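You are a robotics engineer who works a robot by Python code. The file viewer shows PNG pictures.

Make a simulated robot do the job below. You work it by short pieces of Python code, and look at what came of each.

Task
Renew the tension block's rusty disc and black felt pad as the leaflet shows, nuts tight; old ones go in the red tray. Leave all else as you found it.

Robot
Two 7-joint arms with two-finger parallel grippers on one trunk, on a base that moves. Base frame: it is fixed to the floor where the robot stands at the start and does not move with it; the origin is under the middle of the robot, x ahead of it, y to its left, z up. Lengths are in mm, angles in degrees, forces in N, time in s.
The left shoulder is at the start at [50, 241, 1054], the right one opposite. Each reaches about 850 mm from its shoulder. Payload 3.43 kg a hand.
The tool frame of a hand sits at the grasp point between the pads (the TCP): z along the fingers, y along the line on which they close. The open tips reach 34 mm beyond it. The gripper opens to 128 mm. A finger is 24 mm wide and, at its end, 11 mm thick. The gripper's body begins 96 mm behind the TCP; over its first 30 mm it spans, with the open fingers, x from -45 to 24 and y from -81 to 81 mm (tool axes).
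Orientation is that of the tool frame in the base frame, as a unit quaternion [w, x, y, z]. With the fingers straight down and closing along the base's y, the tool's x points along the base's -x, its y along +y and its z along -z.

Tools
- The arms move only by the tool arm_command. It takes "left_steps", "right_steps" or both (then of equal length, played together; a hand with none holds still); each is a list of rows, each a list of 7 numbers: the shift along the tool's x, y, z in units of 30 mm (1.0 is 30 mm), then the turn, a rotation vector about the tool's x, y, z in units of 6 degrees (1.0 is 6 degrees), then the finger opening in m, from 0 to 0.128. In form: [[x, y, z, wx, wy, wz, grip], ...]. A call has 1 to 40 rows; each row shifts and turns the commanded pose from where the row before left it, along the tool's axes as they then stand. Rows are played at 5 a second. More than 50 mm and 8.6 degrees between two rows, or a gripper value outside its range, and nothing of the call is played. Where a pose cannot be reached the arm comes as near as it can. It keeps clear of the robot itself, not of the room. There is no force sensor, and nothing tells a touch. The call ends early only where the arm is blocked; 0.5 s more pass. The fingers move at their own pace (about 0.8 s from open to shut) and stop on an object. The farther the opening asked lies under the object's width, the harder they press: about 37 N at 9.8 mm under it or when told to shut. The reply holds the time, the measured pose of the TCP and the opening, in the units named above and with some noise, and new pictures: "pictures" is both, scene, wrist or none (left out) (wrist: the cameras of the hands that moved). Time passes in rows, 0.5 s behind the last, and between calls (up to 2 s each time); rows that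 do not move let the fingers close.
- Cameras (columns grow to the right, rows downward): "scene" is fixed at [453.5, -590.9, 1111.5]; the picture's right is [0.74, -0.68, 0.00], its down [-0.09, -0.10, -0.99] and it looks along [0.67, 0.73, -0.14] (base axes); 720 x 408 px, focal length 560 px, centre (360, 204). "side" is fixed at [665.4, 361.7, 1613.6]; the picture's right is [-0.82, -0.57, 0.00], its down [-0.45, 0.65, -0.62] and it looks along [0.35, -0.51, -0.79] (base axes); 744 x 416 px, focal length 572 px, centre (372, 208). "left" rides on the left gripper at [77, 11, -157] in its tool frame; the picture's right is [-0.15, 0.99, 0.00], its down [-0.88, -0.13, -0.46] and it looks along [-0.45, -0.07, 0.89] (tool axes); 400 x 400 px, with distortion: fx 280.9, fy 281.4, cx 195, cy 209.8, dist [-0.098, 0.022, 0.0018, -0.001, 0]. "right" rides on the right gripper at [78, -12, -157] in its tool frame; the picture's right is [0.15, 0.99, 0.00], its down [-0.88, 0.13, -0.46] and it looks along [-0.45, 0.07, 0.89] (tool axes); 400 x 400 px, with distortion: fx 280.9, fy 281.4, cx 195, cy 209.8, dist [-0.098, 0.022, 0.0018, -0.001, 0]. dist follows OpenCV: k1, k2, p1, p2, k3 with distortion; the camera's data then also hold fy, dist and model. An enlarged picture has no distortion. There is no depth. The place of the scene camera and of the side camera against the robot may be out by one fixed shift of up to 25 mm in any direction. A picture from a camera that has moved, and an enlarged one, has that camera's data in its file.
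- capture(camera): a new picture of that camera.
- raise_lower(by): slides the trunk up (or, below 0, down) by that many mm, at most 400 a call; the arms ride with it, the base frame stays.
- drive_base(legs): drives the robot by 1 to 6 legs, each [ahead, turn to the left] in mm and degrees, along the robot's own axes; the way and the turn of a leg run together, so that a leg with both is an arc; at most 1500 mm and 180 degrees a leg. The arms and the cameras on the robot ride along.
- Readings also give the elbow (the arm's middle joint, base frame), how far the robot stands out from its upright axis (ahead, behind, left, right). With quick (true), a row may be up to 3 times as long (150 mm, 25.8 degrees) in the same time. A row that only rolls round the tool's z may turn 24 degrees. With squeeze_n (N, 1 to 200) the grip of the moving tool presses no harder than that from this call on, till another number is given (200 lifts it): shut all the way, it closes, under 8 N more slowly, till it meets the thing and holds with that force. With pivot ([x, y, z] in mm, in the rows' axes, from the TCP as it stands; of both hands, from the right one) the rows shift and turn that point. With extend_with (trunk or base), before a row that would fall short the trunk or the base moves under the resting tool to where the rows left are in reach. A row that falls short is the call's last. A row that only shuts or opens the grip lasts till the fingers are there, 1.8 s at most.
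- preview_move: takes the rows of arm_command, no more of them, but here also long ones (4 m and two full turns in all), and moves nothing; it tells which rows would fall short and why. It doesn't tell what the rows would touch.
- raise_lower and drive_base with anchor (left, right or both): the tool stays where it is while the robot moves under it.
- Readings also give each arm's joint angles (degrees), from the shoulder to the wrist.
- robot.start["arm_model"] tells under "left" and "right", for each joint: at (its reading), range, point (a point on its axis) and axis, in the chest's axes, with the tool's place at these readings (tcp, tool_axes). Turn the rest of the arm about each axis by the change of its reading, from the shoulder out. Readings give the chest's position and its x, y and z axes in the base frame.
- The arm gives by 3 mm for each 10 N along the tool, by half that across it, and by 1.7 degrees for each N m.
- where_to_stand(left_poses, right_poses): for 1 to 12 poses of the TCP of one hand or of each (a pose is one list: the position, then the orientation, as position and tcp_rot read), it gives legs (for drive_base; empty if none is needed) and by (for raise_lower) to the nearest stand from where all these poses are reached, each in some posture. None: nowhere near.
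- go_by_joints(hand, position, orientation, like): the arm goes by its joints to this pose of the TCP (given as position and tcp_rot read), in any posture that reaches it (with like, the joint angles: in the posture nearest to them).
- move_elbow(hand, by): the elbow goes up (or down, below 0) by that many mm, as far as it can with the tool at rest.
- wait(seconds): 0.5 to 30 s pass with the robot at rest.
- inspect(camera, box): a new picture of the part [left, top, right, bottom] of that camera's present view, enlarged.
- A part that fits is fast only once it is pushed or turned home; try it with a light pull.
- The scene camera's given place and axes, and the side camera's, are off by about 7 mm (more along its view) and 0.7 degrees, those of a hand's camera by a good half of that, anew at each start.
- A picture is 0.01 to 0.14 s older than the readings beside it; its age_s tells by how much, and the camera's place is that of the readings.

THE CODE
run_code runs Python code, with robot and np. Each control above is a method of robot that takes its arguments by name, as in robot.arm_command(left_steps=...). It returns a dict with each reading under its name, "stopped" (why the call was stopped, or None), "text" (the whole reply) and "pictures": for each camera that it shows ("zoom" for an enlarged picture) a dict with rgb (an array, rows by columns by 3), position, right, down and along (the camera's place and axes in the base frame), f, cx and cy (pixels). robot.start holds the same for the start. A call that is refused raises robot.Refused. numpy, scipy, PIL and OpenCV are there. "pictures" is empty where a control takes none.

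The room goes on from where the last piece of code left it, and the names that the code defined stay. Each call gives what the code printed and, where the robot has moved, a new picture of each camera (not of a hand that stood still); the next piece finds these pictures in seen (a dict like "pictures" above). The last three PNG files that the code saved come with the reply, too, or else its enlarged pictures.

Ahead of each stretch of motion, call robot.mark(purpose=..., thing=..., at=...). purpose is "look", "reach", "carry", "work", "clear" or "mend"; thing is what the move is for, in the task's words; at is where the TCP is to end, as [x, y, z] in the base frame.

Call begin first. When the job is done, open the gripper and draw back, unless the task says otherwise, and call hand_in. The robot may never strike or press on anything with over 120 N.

Request:
begin()

```text
The code runs in /workdir/runs/start0.
clock: 0.0
left_position: [404.0, 175.9, 1087.5]
left_tcp_rot: [0.0, -0.001, 1.0, 0.0]
left_finger_gap: 128.0
left_joint angles: [121.7, 36.9, -82.3, 92.8, 118.9, -113.9, 64.1]
left_elbow: [268.6, 409.8, 1192.9]
right_position: [401.6, -181.2, 1014.4]
right_tcp_rot: [-0.001, 0.0, 1.0, 0.0]
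right_finger_gap: 127.9
right_joint angles: [103.3, 40.3, -69.4, 104.0, -71.5, 115.2, -110.3]
right_elbow: [289.8, -427.7, 1118.5]
trunk travel left (down, up): [-225.0, 176.0]
robot x, y, heading: [-2.6, 0.1, 0.1]
stands out: [450.0, 280.0, 477.0, 496.0]
chest position: [-0.0, -0.3, 1053.1]
chest axes: [[1.0, 0.0, 0.0], [0.0, 1.0, 0.0], [0.0, 0.0, 1.0]]
at 0 s; pictures: scene, right, left, side
```

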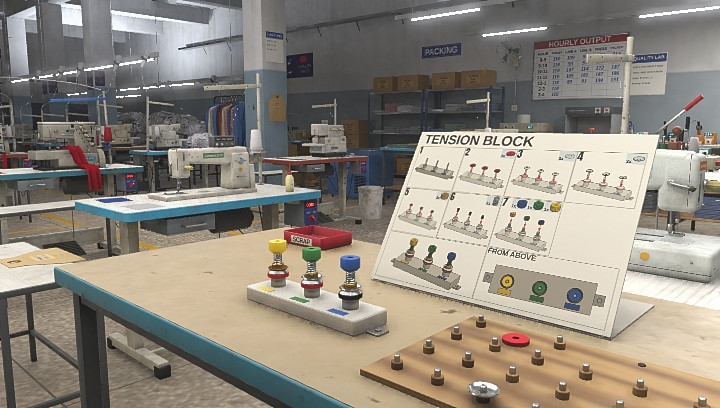

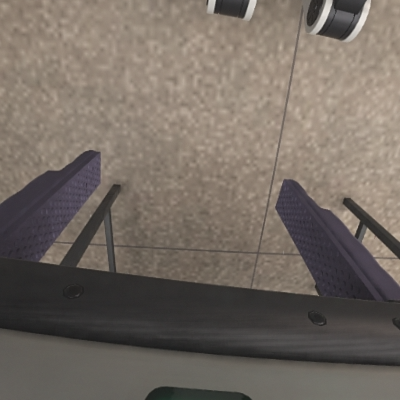

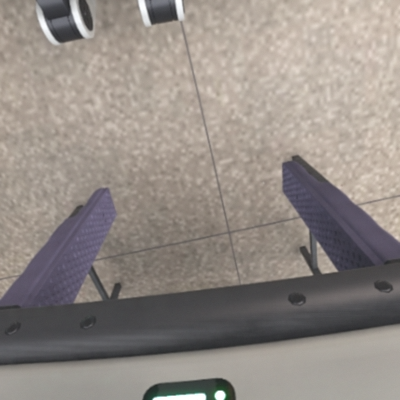

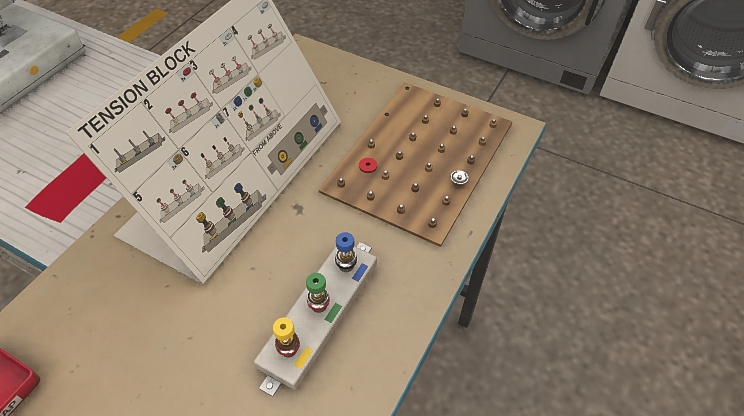

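```python
from PIL import Image
import json
def save(p,name):
    Image.fromarray(p['rgb']).save(name)
print(robot.start.keys())
print(robot.start['arm_model'])
r=robot.inspect(camera='scene',box=[370,120,670,340]); save(r['pictures']['zoom'],'a.png'); print(r['text'], r['pictures']['zoom']['rgb'].shape)
r=robot.inspect(camera='scene',box=[240,220,400,340]); save(r['pictures']['zoom'],'b.png')
r=robot.inspect(camera='side',box=[240,220,400,400]); save(r['pictures']['zoom'],'c.png')
```

```text
dict_keys(['stopped', 'text', 'clock', 'left_position', 'left_tcp_rot', 'left_finger_gap', 'left_joint angles', 'left_elbow', 'right_position', 'right_tcp_rot', 'right_finger_gap', 'right_joint angles', 'right_elbow', 'trunk travel left (down, up)', 'robot x, y, heading', 'stands out', 'chest position', 'chest axes', 'pictures', 'arm_model'])
{'left': {'at': [121.68, 36.87, -82.27, 92.85, 118.86, -113.86, 64.08], 'range': [[-66.0, 170.0], [-23.0, 147.0], [-147.0, 147.0], [2.0, 144.0], [-164.0, 164.0], [-115.0, 115.0], [-172.0, 172.0]], 'point': [[50.0, 176.8, 0.0], [50.0, 241.2, 0.0], [113.3, 297.0, 39.1], [269.7, 411.3, 138.8], [322.3, 343.6, 186.5], [404.1, 176.1, 269.2], [404.1, 176.0, 214.2]], 'axis': [[0.0, -1.0, 0.0], [-0.5252, 0.0, 0.851], [-0.6807, -0.6001, -0.4201], [0.5891, -0.1076, -0.8009], [-0.401, 0.8215, -0.4054], [-0.8988, -0.4384, 0.0006], [0.0001, 0.001, 1.0]], 'slides': [False, False, False, False, False, False, False], 'tcp': [404.0, 175.8, 33.2], 'tool_axes': [[-1.0, -0.0015, 0.0001], [-0.0015, 1.0, -0.001], [-0.0001, -0.001, -1.0]]}, 'right': {'at': [103.28, 40.27, -69.38, 103.99, -71.54, 115.16, -110.26], 'range': [[-66.0, 170.0], [-23.0, 147.0], [-147.0, 147.0], [2.0, 144.0], [-164.0, 164.0], [-115.0, 115.0], [-172.0, 172.0]], 'point': [[50.0, -176.7, 0.0],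 [50.0, -241.1, 0.0], [119.1, -301.3, 16.3], [290.3, -427.3, 64.0], [337.3, -354.8, 110.5], [401.2, -181.6, 197.3], [401.2, -181.6, 142.3]], 'axis': [[0.0, -1.0, 0.0], [0.2298, 0.0, -0.9732], [0.7425, -0.6464, 0.1753], [-0.4367, -0.2687, 0.8585], [0.3134, 0.8491, 0.4252], [-0.9381, 0.3462, 0.0], [0.0, 0.0, -1.0]], 'slides': [False, False, False, False, False, False, False], 'tcp': [401.2, -181.6, -38.7], 'tool_axes': [[-1.0, -0.0001, 0.0], [-0.0001, 1.0, 0.0], [0.0, 0.0, -1.0]]}}
1.85 times; it has an f, cx and cy of its own (408, 720, 3)
at 0 s; pictures: a.png, b.png, c.png
```

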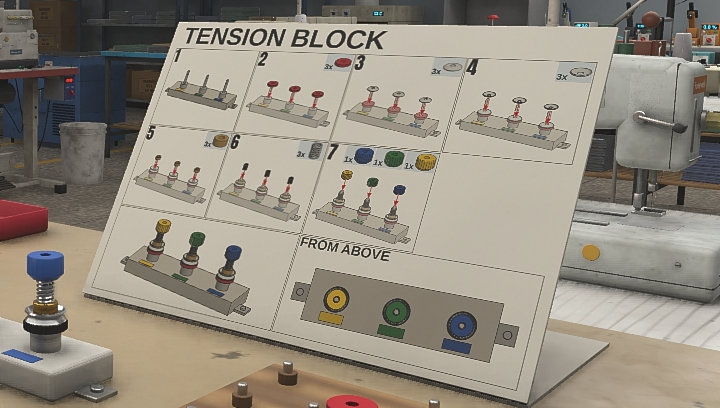

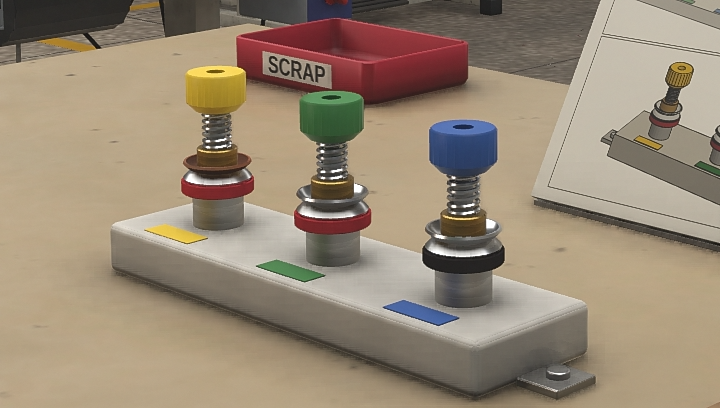

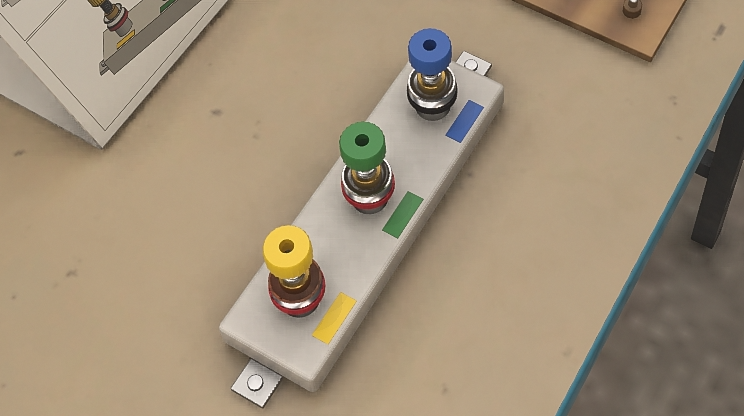

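```python
def insp(cam,box,name):
    r=robot.inspect(camera=cam,box=box); save(r['pictures']['zoom'],name); return r['pictures']['zoom']
insp('scene',[440,140,560,208],'a.png')
insp('scene',[530,140,650,208],'b.png')
insp('scene',[390,185,570,260],'c.png')
```

```text
at 0 s; pictures: a.png, b.png, c.png
```

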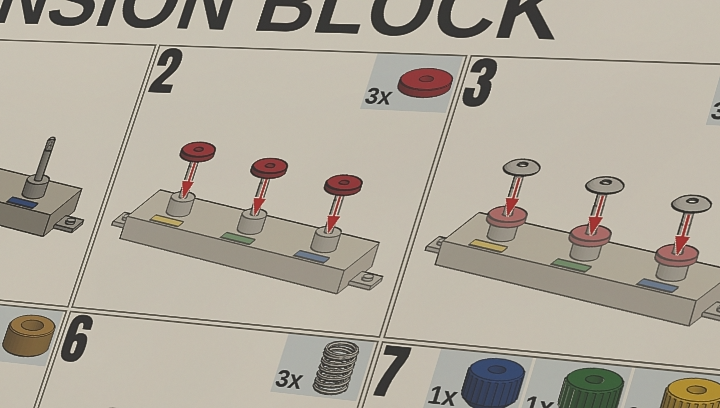

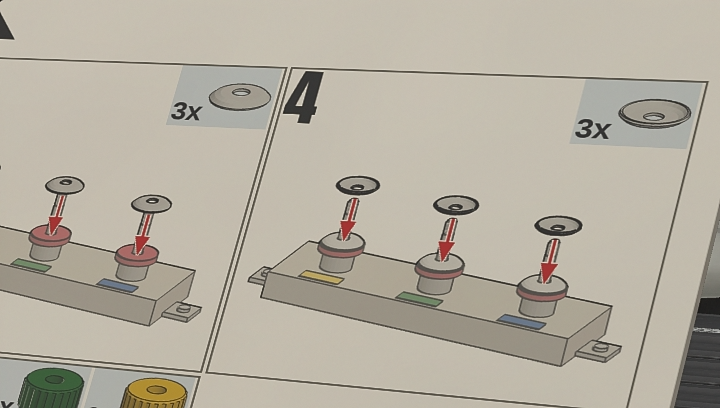

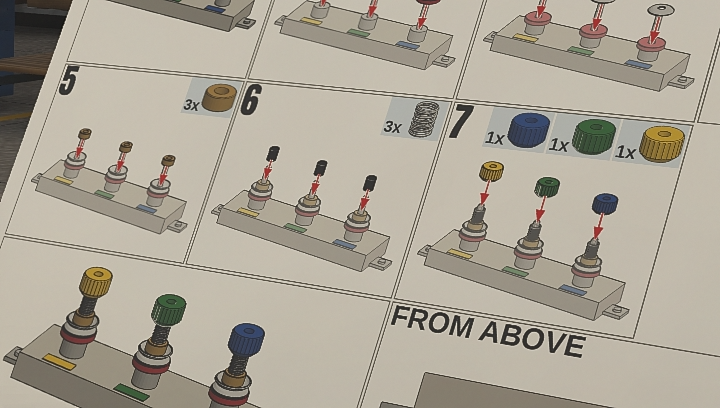

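```python
Z={}
Z['y']=insp('scene',[250,232,310,294],'a.png')
Z['g']=insp('scene',[280,240,345,305],'b.png')
Z['b']=insp('scene',[320,250,385,315],'c.png')
print({k:v for k,v in Z['y'].items() if k!='rgb'})
```

```text
{'position': array([ 453.5, -590.9, 1111.5]), 'right': array([ 0.7366, -0.6763,  0.    ]), 'down': array([-0.0914, -0.0996, -0.9908]), 'along': array([ 0.6701,  0.7299, -0.1352]), 'f': 3688.4, 'cx': 886.5, 'cy': -184.3, 'age_s': 0.129}
at 0 s; pictures: a.png, b.png, c.png
```

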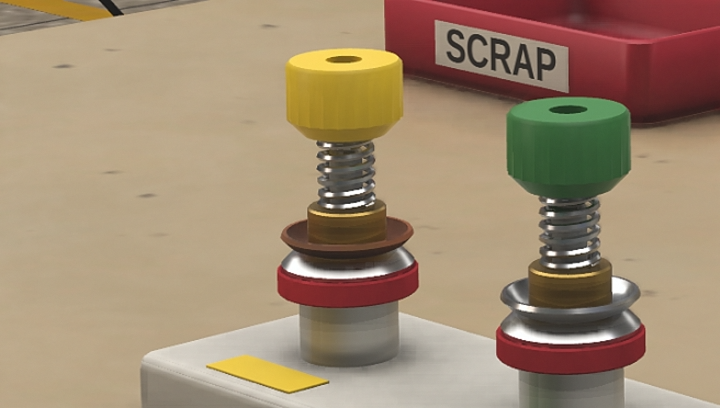

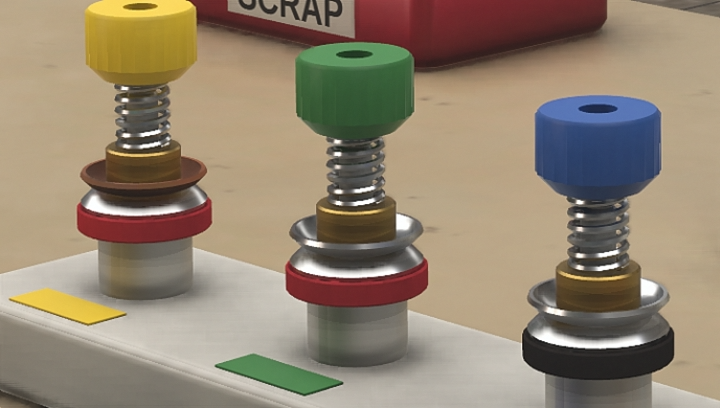

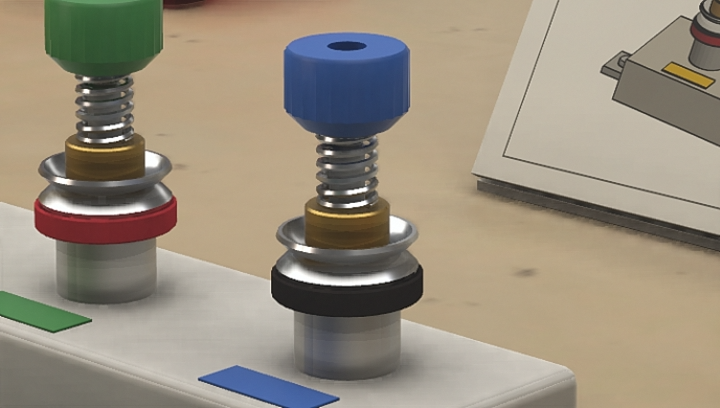

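```python
Z['bs']=insp('scene',[355,300,620,408],'a.png')
Z['bside']=insp('side',[310,75,520,250],'b.png')
Z['disc']=insp('scene',[455,370,515,408],'c.png')
```

```text
at 0 s; pictures: a.png, b.png, c.png
```

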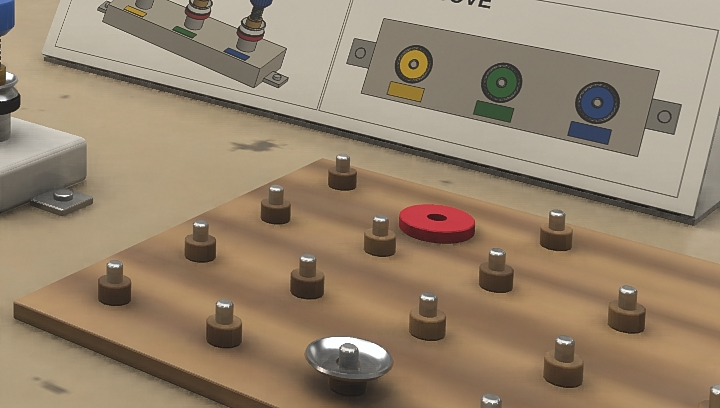

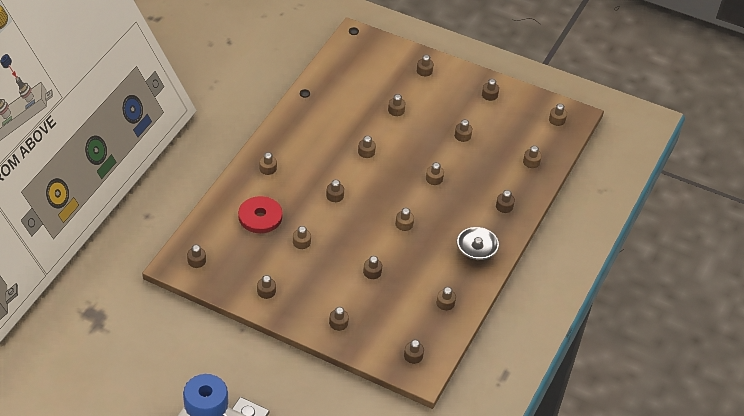

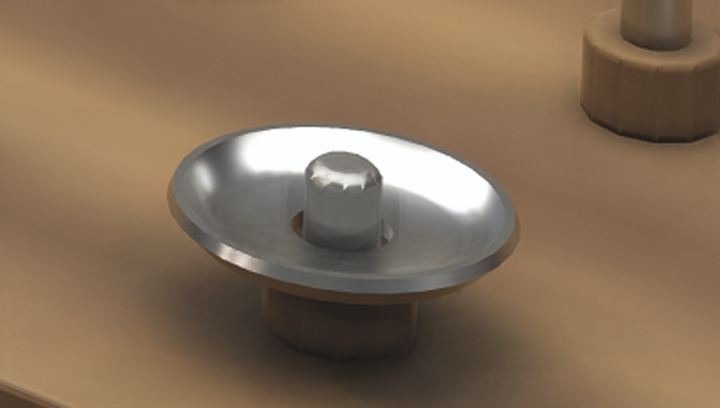

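```python
Z['pad']=insp('scene',[480,320,560,365],'a.png')
Z['pads']=insp('side',[335,140,415,190],'b.png')
Z['tray']=insp('scene',[270,215,370,260],'c.png')
for c in ['scene','side','left','right']:
    print(c,{k:v for k,v in robot.start['pictures'][c].items() if k!='rgb'})
```

```text
scene {'position': array([ 453.5, -590.9, 1111.5]), 'right': array([ 0.7366, -0.6763,  0.    ]), 'down': array([-0.0914, -0.0996, -0.9908]), 'along': array([ 0.6701,  0.7299, -0.1352]), 'f': 560.5, 'cx': 360.0, 'cy': 204.0, 'age_s': 0.129}
side {'position': array([ 665.4,  361.7, 1613.6]), 'right': array([-0.8236, -0.5671,  0.    ]), 'down': array([-0.4463,  0.6482, -0.617 ]), 'along': array([ 0.3499, -0.5082, -0.7869]), 'f': 571.5, 'cx': 372.0, 'cy': 208.0, 'age_s': 0.112}
left {'position': array([ 327.1,  186.2, 1243.6]), 'right': array([ 1.461e-01,  9.892e-01, -8.000e-04]), 'down': array([ 0.8807, -0.1297,  0.4556]), 'along': array([ 0.4505, -0.0673, -0.8902]), 'f': 280.9, 'cx': 195.0, 'cy': 209.8, 'fy': 281.4, 'dist': array([-0.098 ,  0.022 ,  0.0018, -0.001 ,  0.    ]), 'model': 'radial', 'age_s': 0.101}
right {'position': array([ 323.4, -192.5, 1171. ]), 'right': array([-0.1472,  0.9891,  0.0011]), 'down': array([0.8806, 0.1305, 0.4555]), 'along': array([ 0.4504,  0.068 , -0.8902]), 'f': 280.9, 'cx': 195.0, 'cy': 209.8, 'fy': 281.4, 'dist': array([-0.098 ,  0.022 ,  0.0018, -0.001 ,  0.    ]), 'model': 'radial', 'age_s': 0.123}
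at 0 s; pictures: a.png, b.png, c.png
```

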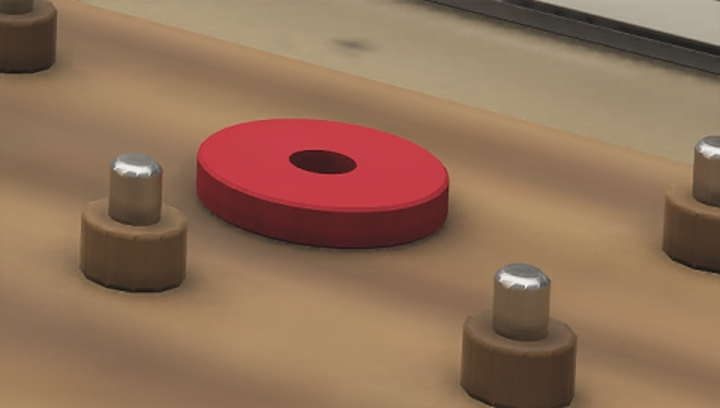

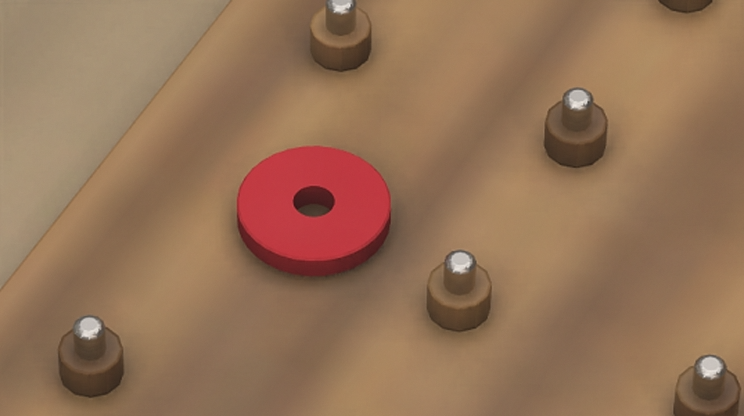

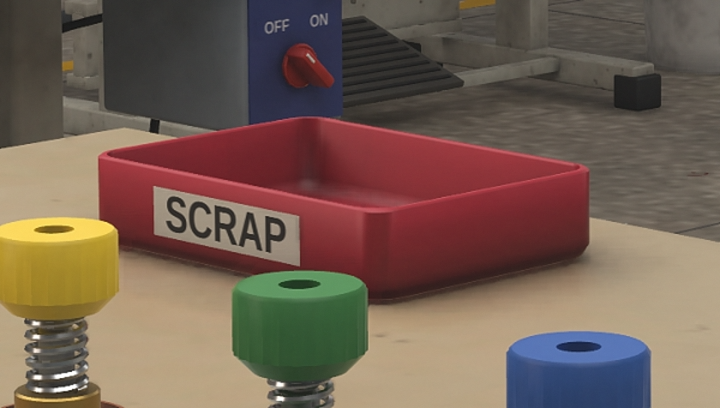

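```python
import cv2
from scipy.spatial.transform import Rotation as Rot
def ray(p,u,v):
    if 'dist' in p and p.get('dist') is not None:
        K=np.array([[p['f'],0,p['cx']],[0,p['fy'],p['cy']],[0,0,1]])
        x,y=cv2.undistortPoints(np.array([[[u,v]]],float),K,np.array(p['dist']))[0,0]
    else:
        x=(u-p['cx'])/p['f']; y=(v-p['cy'])/p['f']
    d=x*np.array(p['right'])+y*np.array(p['down'])+np.array(p['along'])
    return np.array(p['position'],float), d/np.linalg.norm(d)
def tri(*rays):
    A=np.zeros((3,3));b=np.zeros(3)
    for o,d in rays:
        M=np.eye(3)-np.outer(d,d);A+=M;b+=M@o
    X=np.linalg.solve(A,b)
    return X,[round(float(np.linalg.norm(np.cross(X-o,d))),2) for o,d in rays]
def onz(p,u,v,z):
    o,d=ray(p,u,v); return o+d*(z-o[2])/d[2]
def proj(p,X):
    d=np.array(X,float)-p['position']
    x,y,z=d@p['right'],d@p['down'],d@p['along']
    x/=z;y/=z
    if p.get('dist') is not None:
        k1,k2,p1,p2,k3=p['dist'];r2=x*x+y*y;s=1+k1*r2+k2*r2*r2
        x,y=x*s+2*p1*x*y+p2*(r2+2*x*x),y*s+p1*(r2+2*y*y)+2*p2*x*y
        return np.array([p['f']*x+p['cx'],p['fy']*y+p['cy']])
    return np.array([p['f']*x+p['cx'],p['f']*y+p['cy']])
np.set_printoptions(precision=2,suppress=True)
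Z['sy']=insp('side',[250,305,330,370],'a.png')
Z['sg']=insp('side',[280,260,360,325],'b.png')
Z['sb']=insp('side',[305,222,385,287],'c.png')
```

```text
at 0 s; pictures: a.png, b.png, c.png
```

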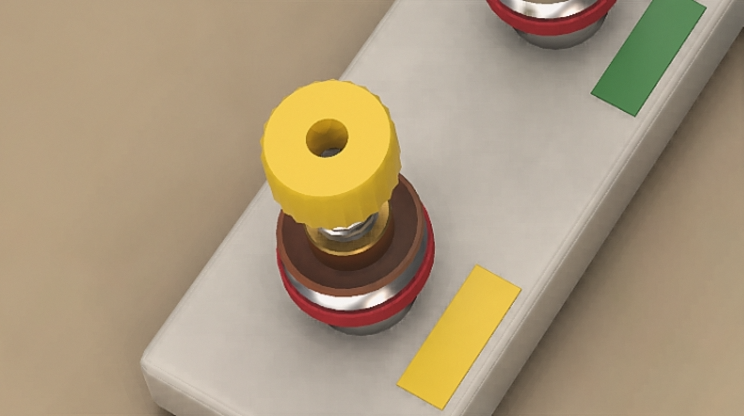

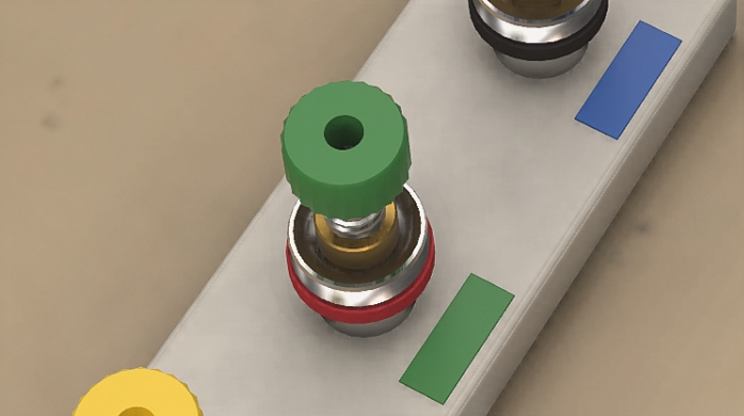

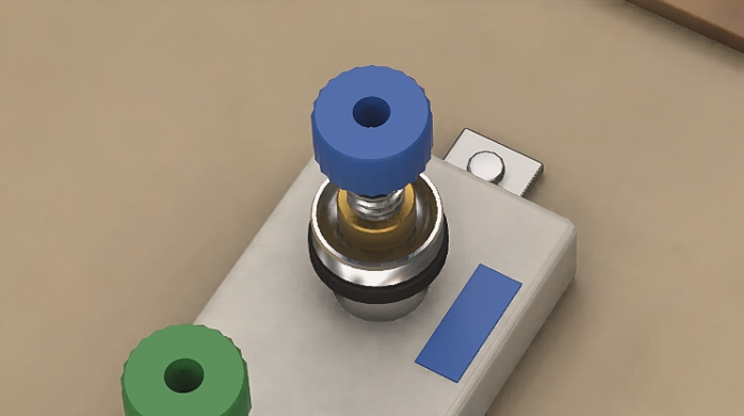

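```python
pts={
'Ytop':(ray(Z['y'],344,59),ray(Z['sy'],327,137.5)),
'Gtop':(ray(Z['g'],354,54),ray(Z['sg'],343.5,132)),
'Btop':(ray(Z['b'],346.5,46),ray(Z['sb'],371,111.5)),
'pad':(ray(Z['pad'],323,161),ray(Z['pads'],313.5,201)),
'peg_near_pad':(ray(Z['pad'],136,160),ray(Z['pads'],460,261)),
'peg2':(ray(Z['pad'],522,271),ray(Z['pads'],577,98)),
'discpeg':(ray(Z['disc'],343,166),ray(Z['bside'],478,241)),
'ylabel1':(ray(Z['y'],207,367),ray(Z['sy'],443,409)),
'ylabel2':(ray(Z['y'],291,392),ray(Z['sy'],521,290)),
'blabel1':(ray(Z['b'],198,380),ray(Z['sb'],457,382)),
'boardcorner':(ray(Z['bs'],14,305),ray(Z['bside'],433,402)),
}
for k,v in pts.items(): print(k,*tri(*v))
```

```text
Ytop [953.09 148.77 931.21] [0.0, 0.0]
Gtop [960.94  69.84 930.36] [0.2, 0.2]
Btop [968.97  -9.54 929.39] [0.28, 0.28]
pad [1071.79 -215.68  842.43] [0.24, 0.24]
peg_near_pad [1030.68 -211.67  852.31] [0.39, 0.39]
peg2 [1036.63 -267.11  851.35] [0.35, 0.35]
discpeg [ 915.79 -276.38  850.51] [1.65, 1.65]
ylabel1 [921.18 161.36 857.94] [1.03, 1.03]
ylabel2 [924.51 130.26 857.75] [0.79, 0.79]
blabel1 [936.88   3.31 856.02] [1.5, 1.5]
boardcorner [ 871.96 -139.81  836.02] [3.54, 3.54]
at 0 s; pictures: none, as the robot has not moved
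```

```python
S0=robot.start['pictures']['scene']; D0=robot.start['pictures']['side']
print('table z via leaflet corner', tri(ray(S0,371,279),ray(D0,204,283)), tri(ray(S0,610,338),ray(D0,341,125)))
print('leaflet top', tri(ray(S0,423,132),ray(D0,76,133)))
for n,(u,v) in dict(tc_right=(546,124),edge2=(392,415),back=(299,34)).items(): print(n,onz(D0,u,v,828))
for n,(u,v) in dict(tc_left=(55,267),edge=(350,406)).items(): print(n,onz(S0,u,v,830))
for n,(u,v) in dict(fl=(100,250),fr=(375,304),br=(588,255)).items(): print('tray',n,onz(Z['tray'],u,v,832))
print('tray side corner',onz(D0,39,378,860))
# heights on axis
def hz(p,v,xy,u=None,r=0):
    # height of point on vertical line through xy, shifted r toward the camera, seen at row v
    d=np.array(xy)-p['position'][:2]; d/=np.linalg.norm(d); q=np.array(xy)-r*d
    zs=np.linspace(800,1100,3001); vs=np.array([proj(p,[q[0],q[1],z])[1] for z in zs[::10]])
    return float(np.interp(v,vs[::-1],zs[::10][::-1]))
B=[968.97,-9.54]
for n,v,r in [('nut top',46,0),('nut side bottom front',123,14),('nut chamfer bottom',137,10),('spacer top front',222,9.5),('upper disc rim front top',250,16),('upper rim front bottom',257,16),('lower disc rim front',286,16),('pad top front',292,17),('pad bottom front',317,17),('boss bottom front',379,12)]:
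    print(n,round(hz(Z['b'],v,B,r=r),1))
```

```text
table z via leaflet corner (array([1143.74,  131.7 ,  836.19]), [0.48, 0.48]) (array([1185.64, -285.21,  829.29]), [3.67, 3.67])
leaflet top (array([1283.15,  137.98, 1098.29]), [6.19, 6.19])
tc_right [ 851.29 -514.08  828.  ]
edge2 [789.36 133.68 828.  ]
back [1440.42 -468.58  828.  ]
tc_left [749.2  649.79 830.  ]
edge [ 810.33 -187.15  830.  ]
tray fl [1219.21  515.95  832.  ]
tray fr [1235.36  388.41  832.  ]
tray br [1334.82  398.76  832.  ]
tray side corner [1206.69  373.39  860.  ]
nut top 929.2
nut side bottom front 915.0
nut chamfer bottom 910.8
spacer top front 891.0
upper disc rim front top 886.5
upper rim front bottom 884.9
lower disc rim front 878.2
pad top front 877.1
pad bottom front 871.4
boss bottom front 855.3
at 0 s; pictures: none, as the robot has not moved
```

```python
from scipy.optimize import least_squares
AM=robot.start['arm_model']
def fk(side,q):
    m=AM[side]; R=np.eye(3); t=np.zeros(3); pts=[]
    for i in range(7):
        p=np.array(m['point'][i]);a=np.array(m['axis'][i]);a=a/np.linalg.norm(a)
        pts.append(R@p+t)
        Ri=Rot.from_rotvec(a*np.radians(q[i]-m['at'][i])).as_matrix()
        t=R@(p-Ri@p)+t; R=R@Ri
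    return R@np.array(m['tcp'])+t, R@np.array(m['tool_axes']).T, np.array(pts)
def Rdown(yaw,tilt=0):
    # yaw about base z; tilt: fingers lean forward (along yawed x)
    return (Rot.from_euler('z',yaw,degrees=True)*Rot.from_euler('y',-tilt,degrees=True)).as_matrix()@np.diag([-1.,1,-1])
def ik(side,P,R,chest,head=0,q0=None):
    Rh=Rot.from_euler('z',head,degrees=True).as_matrix()
    Pc=Rh.T@(np.array(P,float)-chest); Rc=Rh.T@R
    m=AM[side]; rg=np.array(m['range']); q0=np.array(m['at'] if q0 is None else q0,float)
    q0=np.clip(q0,rg[:,0]+1,rg[:,1]-1)
    def f(q):
        p,r,_=fk(side,q)
        return np.r_[p-Pc,200*Rot.from_matrix(r@Rc.T).as_rotvec(),0.01*(q-q0)[:6]]
    s=least_squares(f,q0,bounds=(rg[:,0],rg[:,1]))
    return s.x,np.linalg.norm(s.fun[:6]),(Rh@fk(side,s.x)[2].T).T+chest
for s in ['left','right']:
    p=np.array(AM[s]['point']); print(np.linalg.norm(p[3]-p[1]),np.linalg.norm(p[5]-p[3]))
np.set_printoptions(precision=1,suppress=True,linewidth=160)
for chest,head in [((520,80,1200),0),((550,80,1200),0),((550,80,1150),0)]:
    chest=np.array(chest,float);print(chest,head)
    for side,n,P,R in [('right','Y',(953,149,950),Rdown(50)),('right','B',(969,-10,905),Rdown(50)),('right','Bup',(969,-10,990),Rdown(50)),('right','pad',(1072,-216,872),Rdown(0)),('right','disc',(916,-276,880),Rdown(30)),
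        ('left','Y',(953,149,915),Rdown(-30)),('left','B',(969,-10,905),Rdown(-30)),('left','tray',(1245,440,880),Rdown(10,25)),('left','tray',(1240,440,880),Rdown(10,35))]:
        q,e,pp=ik(side,P,R,chest,head); print(side,n,q,round(e,1),'elbow',pp[3])
print(onz(robot.start['pictures']['right'],338,38,40),onz(robot.start['pictures']['right'],232,18,40),onz(robot.start['pictures']['left'],66,42,40),onz(robot.start['pictures']['left'],162,24,40))
insp('scene',[40,255,300,408],'a.png');insp('side',[400,100,620,416],'b.png');insp('right',[0,0,400,400],'c.png');
```

```text
310.5922407272918 300.6435763491381
310.6614395125343 300.7261046201344
[ 520.   80. 1200.] 0
right Y [  86.1    0.2  -87.8   80.   -94.2   91.5 -150.4] 0.0 elbow [ 879.5 -142.5 1179.9]
right B [  79.6   27.4  -87.5   97.9  -99.4   89.  -159.6] 0.0 elbow [ 850.  -286.  1149.7]
right Bup [  87.6   27.3  -82.4   98.8  -91.1   96.8 -158.7] 0.0 elbow [ 854.4 -285.8 1190.9]
right pad [  77.3   42.1  -86.1   73.3  -97.7   82.9 -148.6] 0.0 elbow [ 807.8 -354.  1147.8]
right disc [  75.3   72.6  -88.8  112.   -99.    79.8 -169.8] 0.0 elbow [ 678.  -451.  1172.1]
left Y [ 90.5  24.3 -99.4 100.   88.8 -80.8  45.7] 0.0 elbow [ 860.5  431.  1199.2]
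left B [  89.6   -5.7 -100.9   70.3   93.3  -79.6   45.6] 0.0 elbow [ 876.5  271.1 1193.9]
left tray [  82.9   26.1 -101.6   33.8   89.8  -52.9   21.2] 0.0 elbow [ 854.2  440.2 1160.8]
left tray [  82.5   36.3 -102.6   54.9   71.4  -43.5   41.5] 0.0 elbow [ 828.6  488.9 1161.5]
[ 550.   80. 1200.] 0
right Y [  85.7    1.3  -87.8   87.   -94.4   91.9 -144.5] 0.0 elbow [ 909.6 -148.5 1177.8]
right B [  79.    29.3  -87.7  105.  -100.1   89.5 -154.5] 0.0 elbow [ 875.  -295.6 1147.4]
right Bup [  87.1   29.1  -81.9  105.9  -90.6   97.1 -153.5] 0.0 elbow [ 880.2 -294.9 1188.9]
right pad [  76.4   47.1  -86.    82.8  -98.5   82.9 -144.1] 0.0 elbow [ 819.7 -374.6 1148.2]
right disc [  75.4   77.2  -90.4  118.4  -99.9   78.8 -167.7] 0.0 elbow [ 685.4 -458.9 1177.7]
left Y [ 90.4  25.8 -99.4 106.8  87.6 -81.   51.1] 0.0 elbow [ 887.6  438.6 1198.5]
left B [  89.7   -4.1 -100.7   78.    92.   -79.5   51.9] 0.0 elbow [ 907.7  279.4 1194.9]
left tray [  84.2   35.3 -101.9   51.8   82.3  -53.1   32.2] 0.0 elbow [ 862.4  484.5 1169.2]
left tray [  82.6   42.7 -102.1   66.9   64.6  -45.5   49.2] 0.0 elbow [ 838.6  517.  1164.9]
[ 550.   80. 1150.] 0
right Y [  90.7    1.1  -84.3   86.7  -89.6   95.7 -144.4] 0.0 elbow [ 910.3 -147.2 1156.1]
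right B [  83.7   29.4  -84.3  106.1  -94.5   94.  -153.8] 0.0 elbow [ 878.4 -296.1 1121.6]
right Bup [  92.1   28.3  -78.6  104.3  -85.1  101.6 -153.4] 0.0 elbow [ 881.8 -291.1 1164.2]
right pad [  81.    48.1  -84.1   84.9  -95.9   88.6 -143.4] 0.0 elbow [ 819.3 -378.7 1117.4]
right disc [  80.7   78.6  -86.6  120.4  -94.4   86.1 -168.1] 0.0 elbow [ 680.  -461.1 1138.2]
left Y [ 95.4  26.4 -95.9 107.6  93.5 -85.2  50.8] 0.0 elbow [ 885.5  441.  1174.8]
left B [ 94.9  -3.5 -97.4  79.1  96.3 -83.4  51.9] 0.0 elbow [ 907.3  282.4 1173.6]
left tray [  89.2   37.2 -100.9   55.3   82.8  -58.5   32.3] 0.0 elbow [ 858.6  493.1 1142.6]
left tray [  87.7   44.7 -101.    70.5   67.2  -50.8   47.2] 0.0 elbow [ 833.8  525.3 1136.9]
[128.6 303.8  40. ] [135.6 -88.5  40. ] [ 146.3 -289.2   40. ] [150.1  87.7  40. ]
at 0 s; pictures: a.png, b.png, c.png
```

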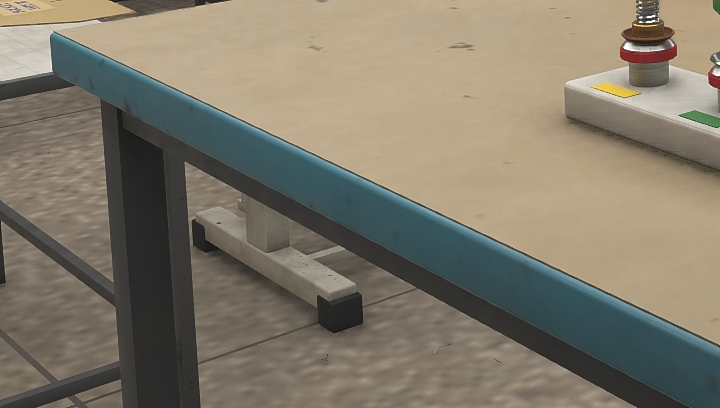

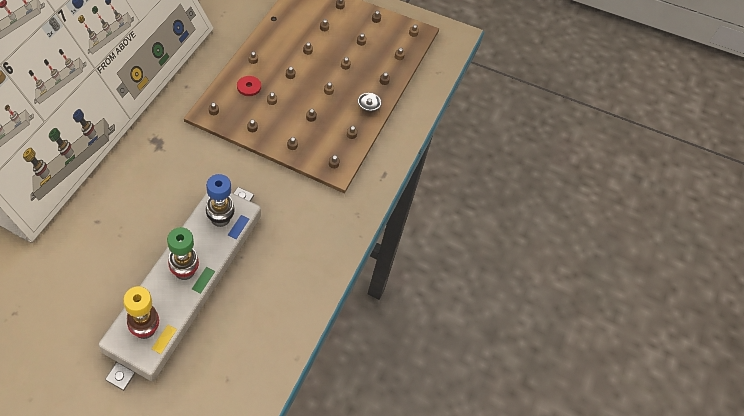

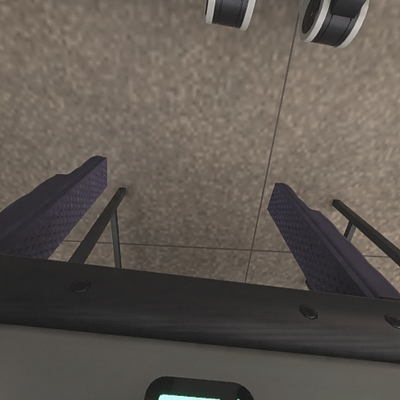

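```python
robot.mark(purpose='reach',thing='tension block',at=[927,-101,1164])
r=robot.raise_lower(by=150); print(r['text'])
r=robot.drive_base(legs=[[267,17.3],[267,-17.3]]); print(r['text'])
last=r
```

```text
clock: 2.5
left_position: [405.0, 175.8, 1237.1]
left_tcp_rot: [0.0, -0.001, 1.0, 0.0]
left_finger_gap: 128.0
left_joint angles: [121.7, 36.8, -82.2, 92.8, 118.9, -113.9, 64.1]
left_elbow: [270.8, 411.1, 1340.9]
right_position: [400.8, -181.9, 1165.4]
right_tcp_rot: [-0.001, 0.0, 1.0, 0.0]
right_finger_gap: 127.9
right_joint angles: [103.3, 40.3, -69.3, 104.0, -71.5, 115.2, -110.3]
right_elbow: [289.1, -425.2, 1267.0]
trunk travel left (down, up): [-375.0, 26.0]
robot x, y, heading: [-2.6, 0.1, 0.1]
stands out: [450.0, 280.0, 477.0, 496.0]
chest position: [-0.0, -0.8, 1202.6]
chest axes: [[1.0, 0.0, -0.0002], [0.0, 1.0, 0.0], [0.0002, 0.0, 1.0]]
clock: 6.3
left_position: [933.1, 266.4, 1237.7]
left_tcp_rot: [0.0, -0.008, 1.0, 0.0]
left_finger_gap: 128.0
left_joint angles: [121.7, 36.8, -82.2, 92.7, 118.9, -114.0, 64.1]
left_elbow: [795.4, 497.5, 1341.8]
right_position: [934.9, -90.3, 1163.8]
right_tcp_rot: [0.0, -0.008, 1.0, 0.0]
right_finger_gap: 127.9
right_joint angles: [103.3, 40.2, -69.3, 103.9, -71.5, 115.3, -110.2]
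right_elbow: [826.0, -339.7, 1267.7]
trunk travel left (down, up): [-374.0, 27.0]
robot x, y, heading: [530.6, 85.2, 0.9]
stands out: [449.0, 280.0, 476.0, 496.0]
chest position: [531.4, 84.0, 1203.2]
chest axes: [[0.9999, 0.0155, 0.0002], [-0.0155, 0.9999, -0.0001], [-0.0002, 0.0001, 1.0]]
at 6 s; pictures: scene, right, left, side
```

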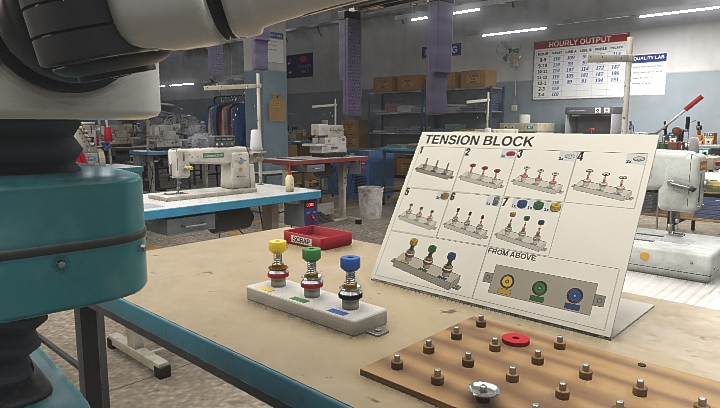

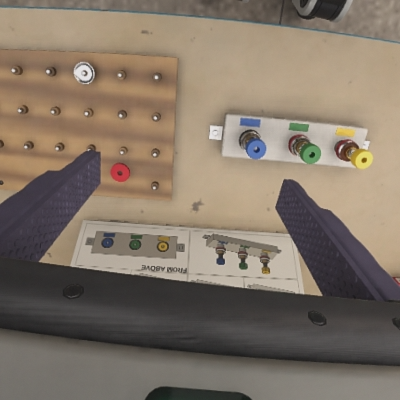

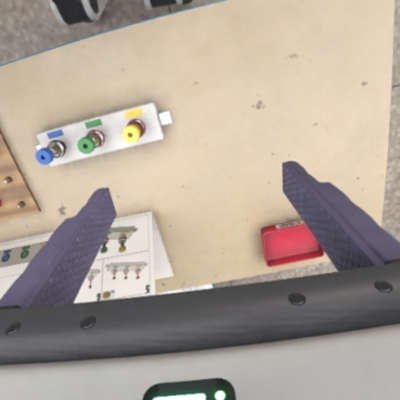

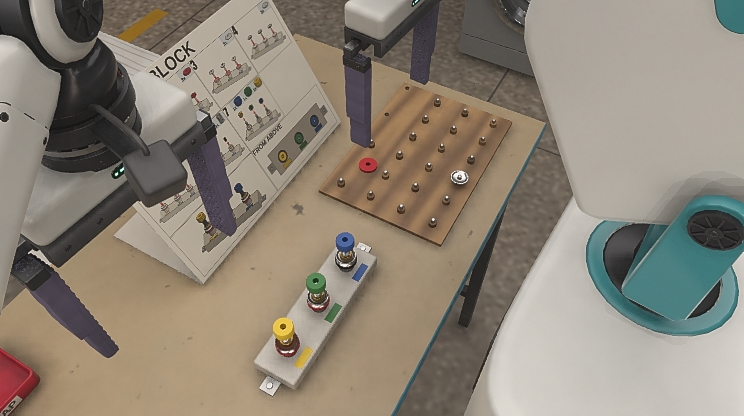

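```python
np.set_printoptions(precision=2,suppress=True,linewidth=160)
for i in range(3):
    r=robot.capture(camera='right'); print(r.keys(), r['pictures']['right']['position'], r['pictures']['right']['along'].round(4).tolist())
print(r['text'])
Z['r1']=insp('right',[235,115,385,185],'a.png')
Z['r2']=insp('right',[40,50,190,200],'b.png')
Z['l1']=insp('left',[25,95,175,185],'c.png')
```

```text
dict_keys(['stopped', 'text', 'taken', 'pictures']) [ 858.  -105.3 1322.3] [0.4498, 0.0746, -0.89]
dict_keys(['stopped', 'text', 'taken', 'pictures']) [ 858.  -105.3 1322.3] [0.4498, 0.0746, -0.89]
dict_keys(['stopped', 'text', 'taken', 'pictures']) [ 858.  -105.3 1322.3] [0.4498, 0.0746, -0.89]
taken
at 6 s; pictures: a.png, b.png, c.png
```

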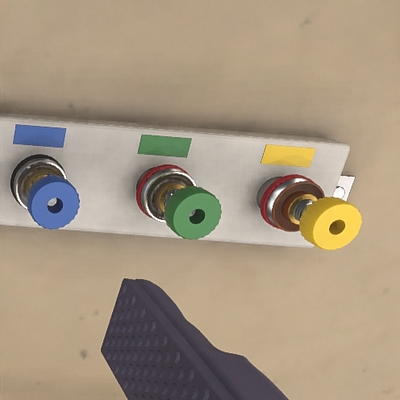

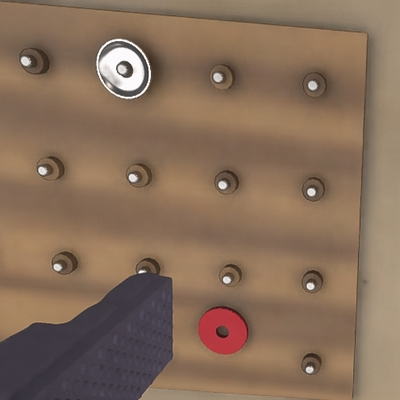

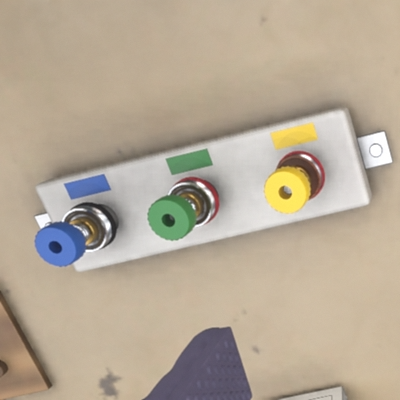

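```python
Z['f1']=insp('scene',[325,55,465,135],'a.png')
Z['f2']=insp('side',[320,50,450,155],'b.png')
Z['f3']=insp('side',[60,180,260,370],'c.png')
```

```text
at 6 s; pictures: a.png, b.png, c.png
```

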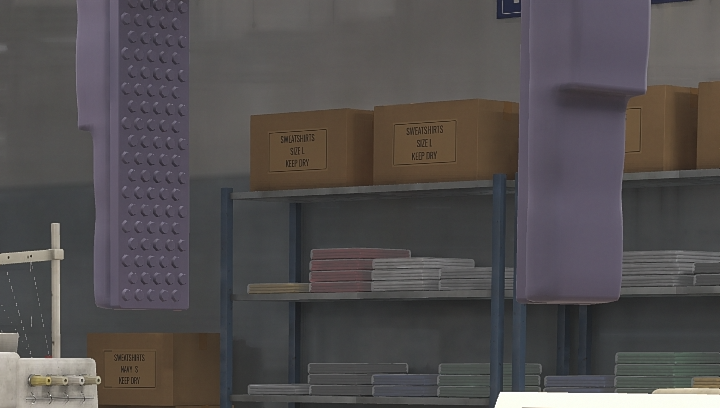

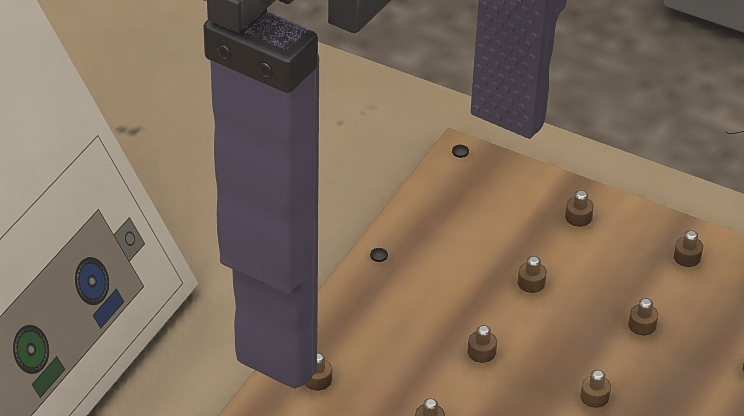

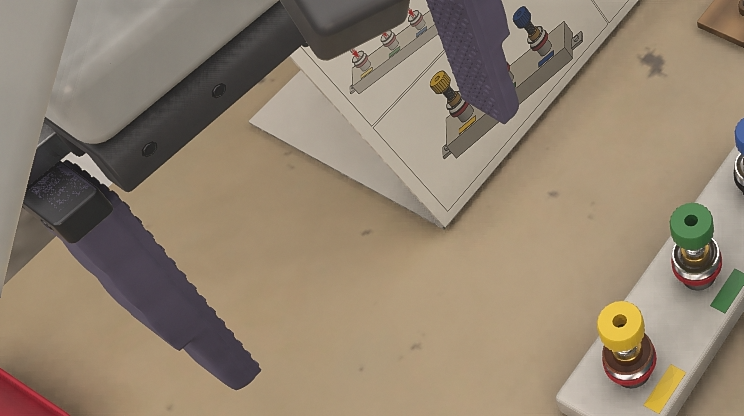

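```python
from PIL import ImageDraw
def cur(cam):
    return robot.capture(camera=cam)['pictures'][cam]
def zoom_at(cam,X,mag=6,base=None):
    p=base if base is not None else cur(cam)
    H,W=p['rgb'].shape[:2]; u,v=proj(p,X); w,h=W/mag/2,H/mag/2
    u=np.clip(u,w,W-w); v=np.clip(v,h,H-h)
    return robot.inspect(camera=cam,box=[int(round(u-w)),int(round(v-h)),int(round(u-w))+int(round(2*w)),int(round(v-h))+int(round(2*h))])['pictures']['zoom']
def crop(p,X,half=60,s=3,grid=True):
    u,v=proj(p,X) if len(X)==3 else X
    u0,v0=int(u)-half,int(v)-half
    im=Image.fromarray(p['rgb']).crop((u0,v0,u0+2*half,v0+2*half)).resize((2*half*s,2*half*s),Image.BICUBIC)
    d=ImageDraw.Draw(im)
    if grid:
        for k in range((u0//20+1)*20,u0+2*half,20): d.line([((k-u0)*s,0),((k-u0)*s,8)],fill='white'); d.text(((k-u0)*s-8,9),str(k),fill='white')
        for k in range((v0//20+1)*20,v0+2*half,20): d.line([(0,(k-v0)*s),(8,(k-v0)*s)],fill='white'); d.text((10,(k-v0)*s-5),str(k),fill='white')
    return im
def montage(ims,cols,name):
    w=max(i.width for i in ims);h=max(i.height for i in ims);rows=(len(ims)+cols-1)//cols
    M=Image.new('RGB',(w*cols,h*rows))
    for k,i in enumerate(ims): M.paste(i,((k%cols)*w,(k//cols)*h))
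    M.save(name)
P0={'Y':[953.1,148.8,931.2],'G':[960.9,69.8,930.4],'B':[969,-9.5,929.4],'pad':[1071.8,-215.7,842.4]}
C1={c:cur(c) for c in ['scene','side','left','right']}
ZZ={}
for c in ['right','left']:
    for n in ['Y','G','B']: ZZ[c,n]=zoom_at(c,P0[n],6,C1[c])
ZZ['right','pad']=zoom_at('right',P0['pad'],6,C1['right'])
montage([Image.fromarray(ZZ[c,n]['rgb']) for c in ['right','left'] for n in 'YGB'],3,'a.png')
def T_of(r,side):
    q=r[side+'_tcp_rot']; return np.array(r[side+'_position'],float),Rot.from_quat([q[1],q[2],q[3],q[0]]).as_matrix()
print(last['right_tcp_rot'],last['right_position'],type(last['right_tcp_rot']))
ims=[]
for c in ['right','left']:
    p,R=T_of(last,c)
    for sg in (1,-1):
        ZZ[c,'f',sg]=zoom_at(c,p+R@[0,64*sg,34],6,C1[c]); ims.append(Image.fromarray(ZZ[c,'f',sg]['rgb']))
        print(c,sg,[proj(ZZ[c,'f',sg],p+R@[x,64*sg,34]) for x in (12,-12)])
montage(ims,2,'b.png')
p,R=T_of(last,'right');ims=[]
for c in ['scene','side']:
    for sg in (1,-1):
        ZZ[c,'f',sg]=zoom_at(c,p+R@[0,64*sg,34],6,C1[c]); ims.append(Image.fromarray(ZZ[c,'f',sg]['rgb']))
        print(c,sg,[proj(ZZ[c,'f',sg],p+R@[x,64*sg,34]) for x in (12,-12)])
montage(ims,2,'c.png')
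```

```text
[0.0, -0.008, 1.0, 0.0] [934.9, -90.3, 1163.8] <class 'list'>
right 1 [array([221.42, 113.26]), array([168.91, 278.9 ])]
right -1 [array([202.05, 111.08]), array([200.13, 291.01])]
left 1 [array([193.99, 108.63]), array([194.24, 289.14])]
left -1 [array([175.28, 110.6 ]), array([228.1 , 279.38])]
scene 1 [array([315.39, 205.33]), array([398.35, 207.23])]
scene -1 [array([315.63, 204.82]), array([399.15, 207.31])]
side 1 [array([423.77, 235.9 ]), array([321.85, 187.04])]
side -1 [array([421.08, 228.93]), array([324.58, 188.39])]
at 6 s; pictures: a.png, b.png, c.png
```

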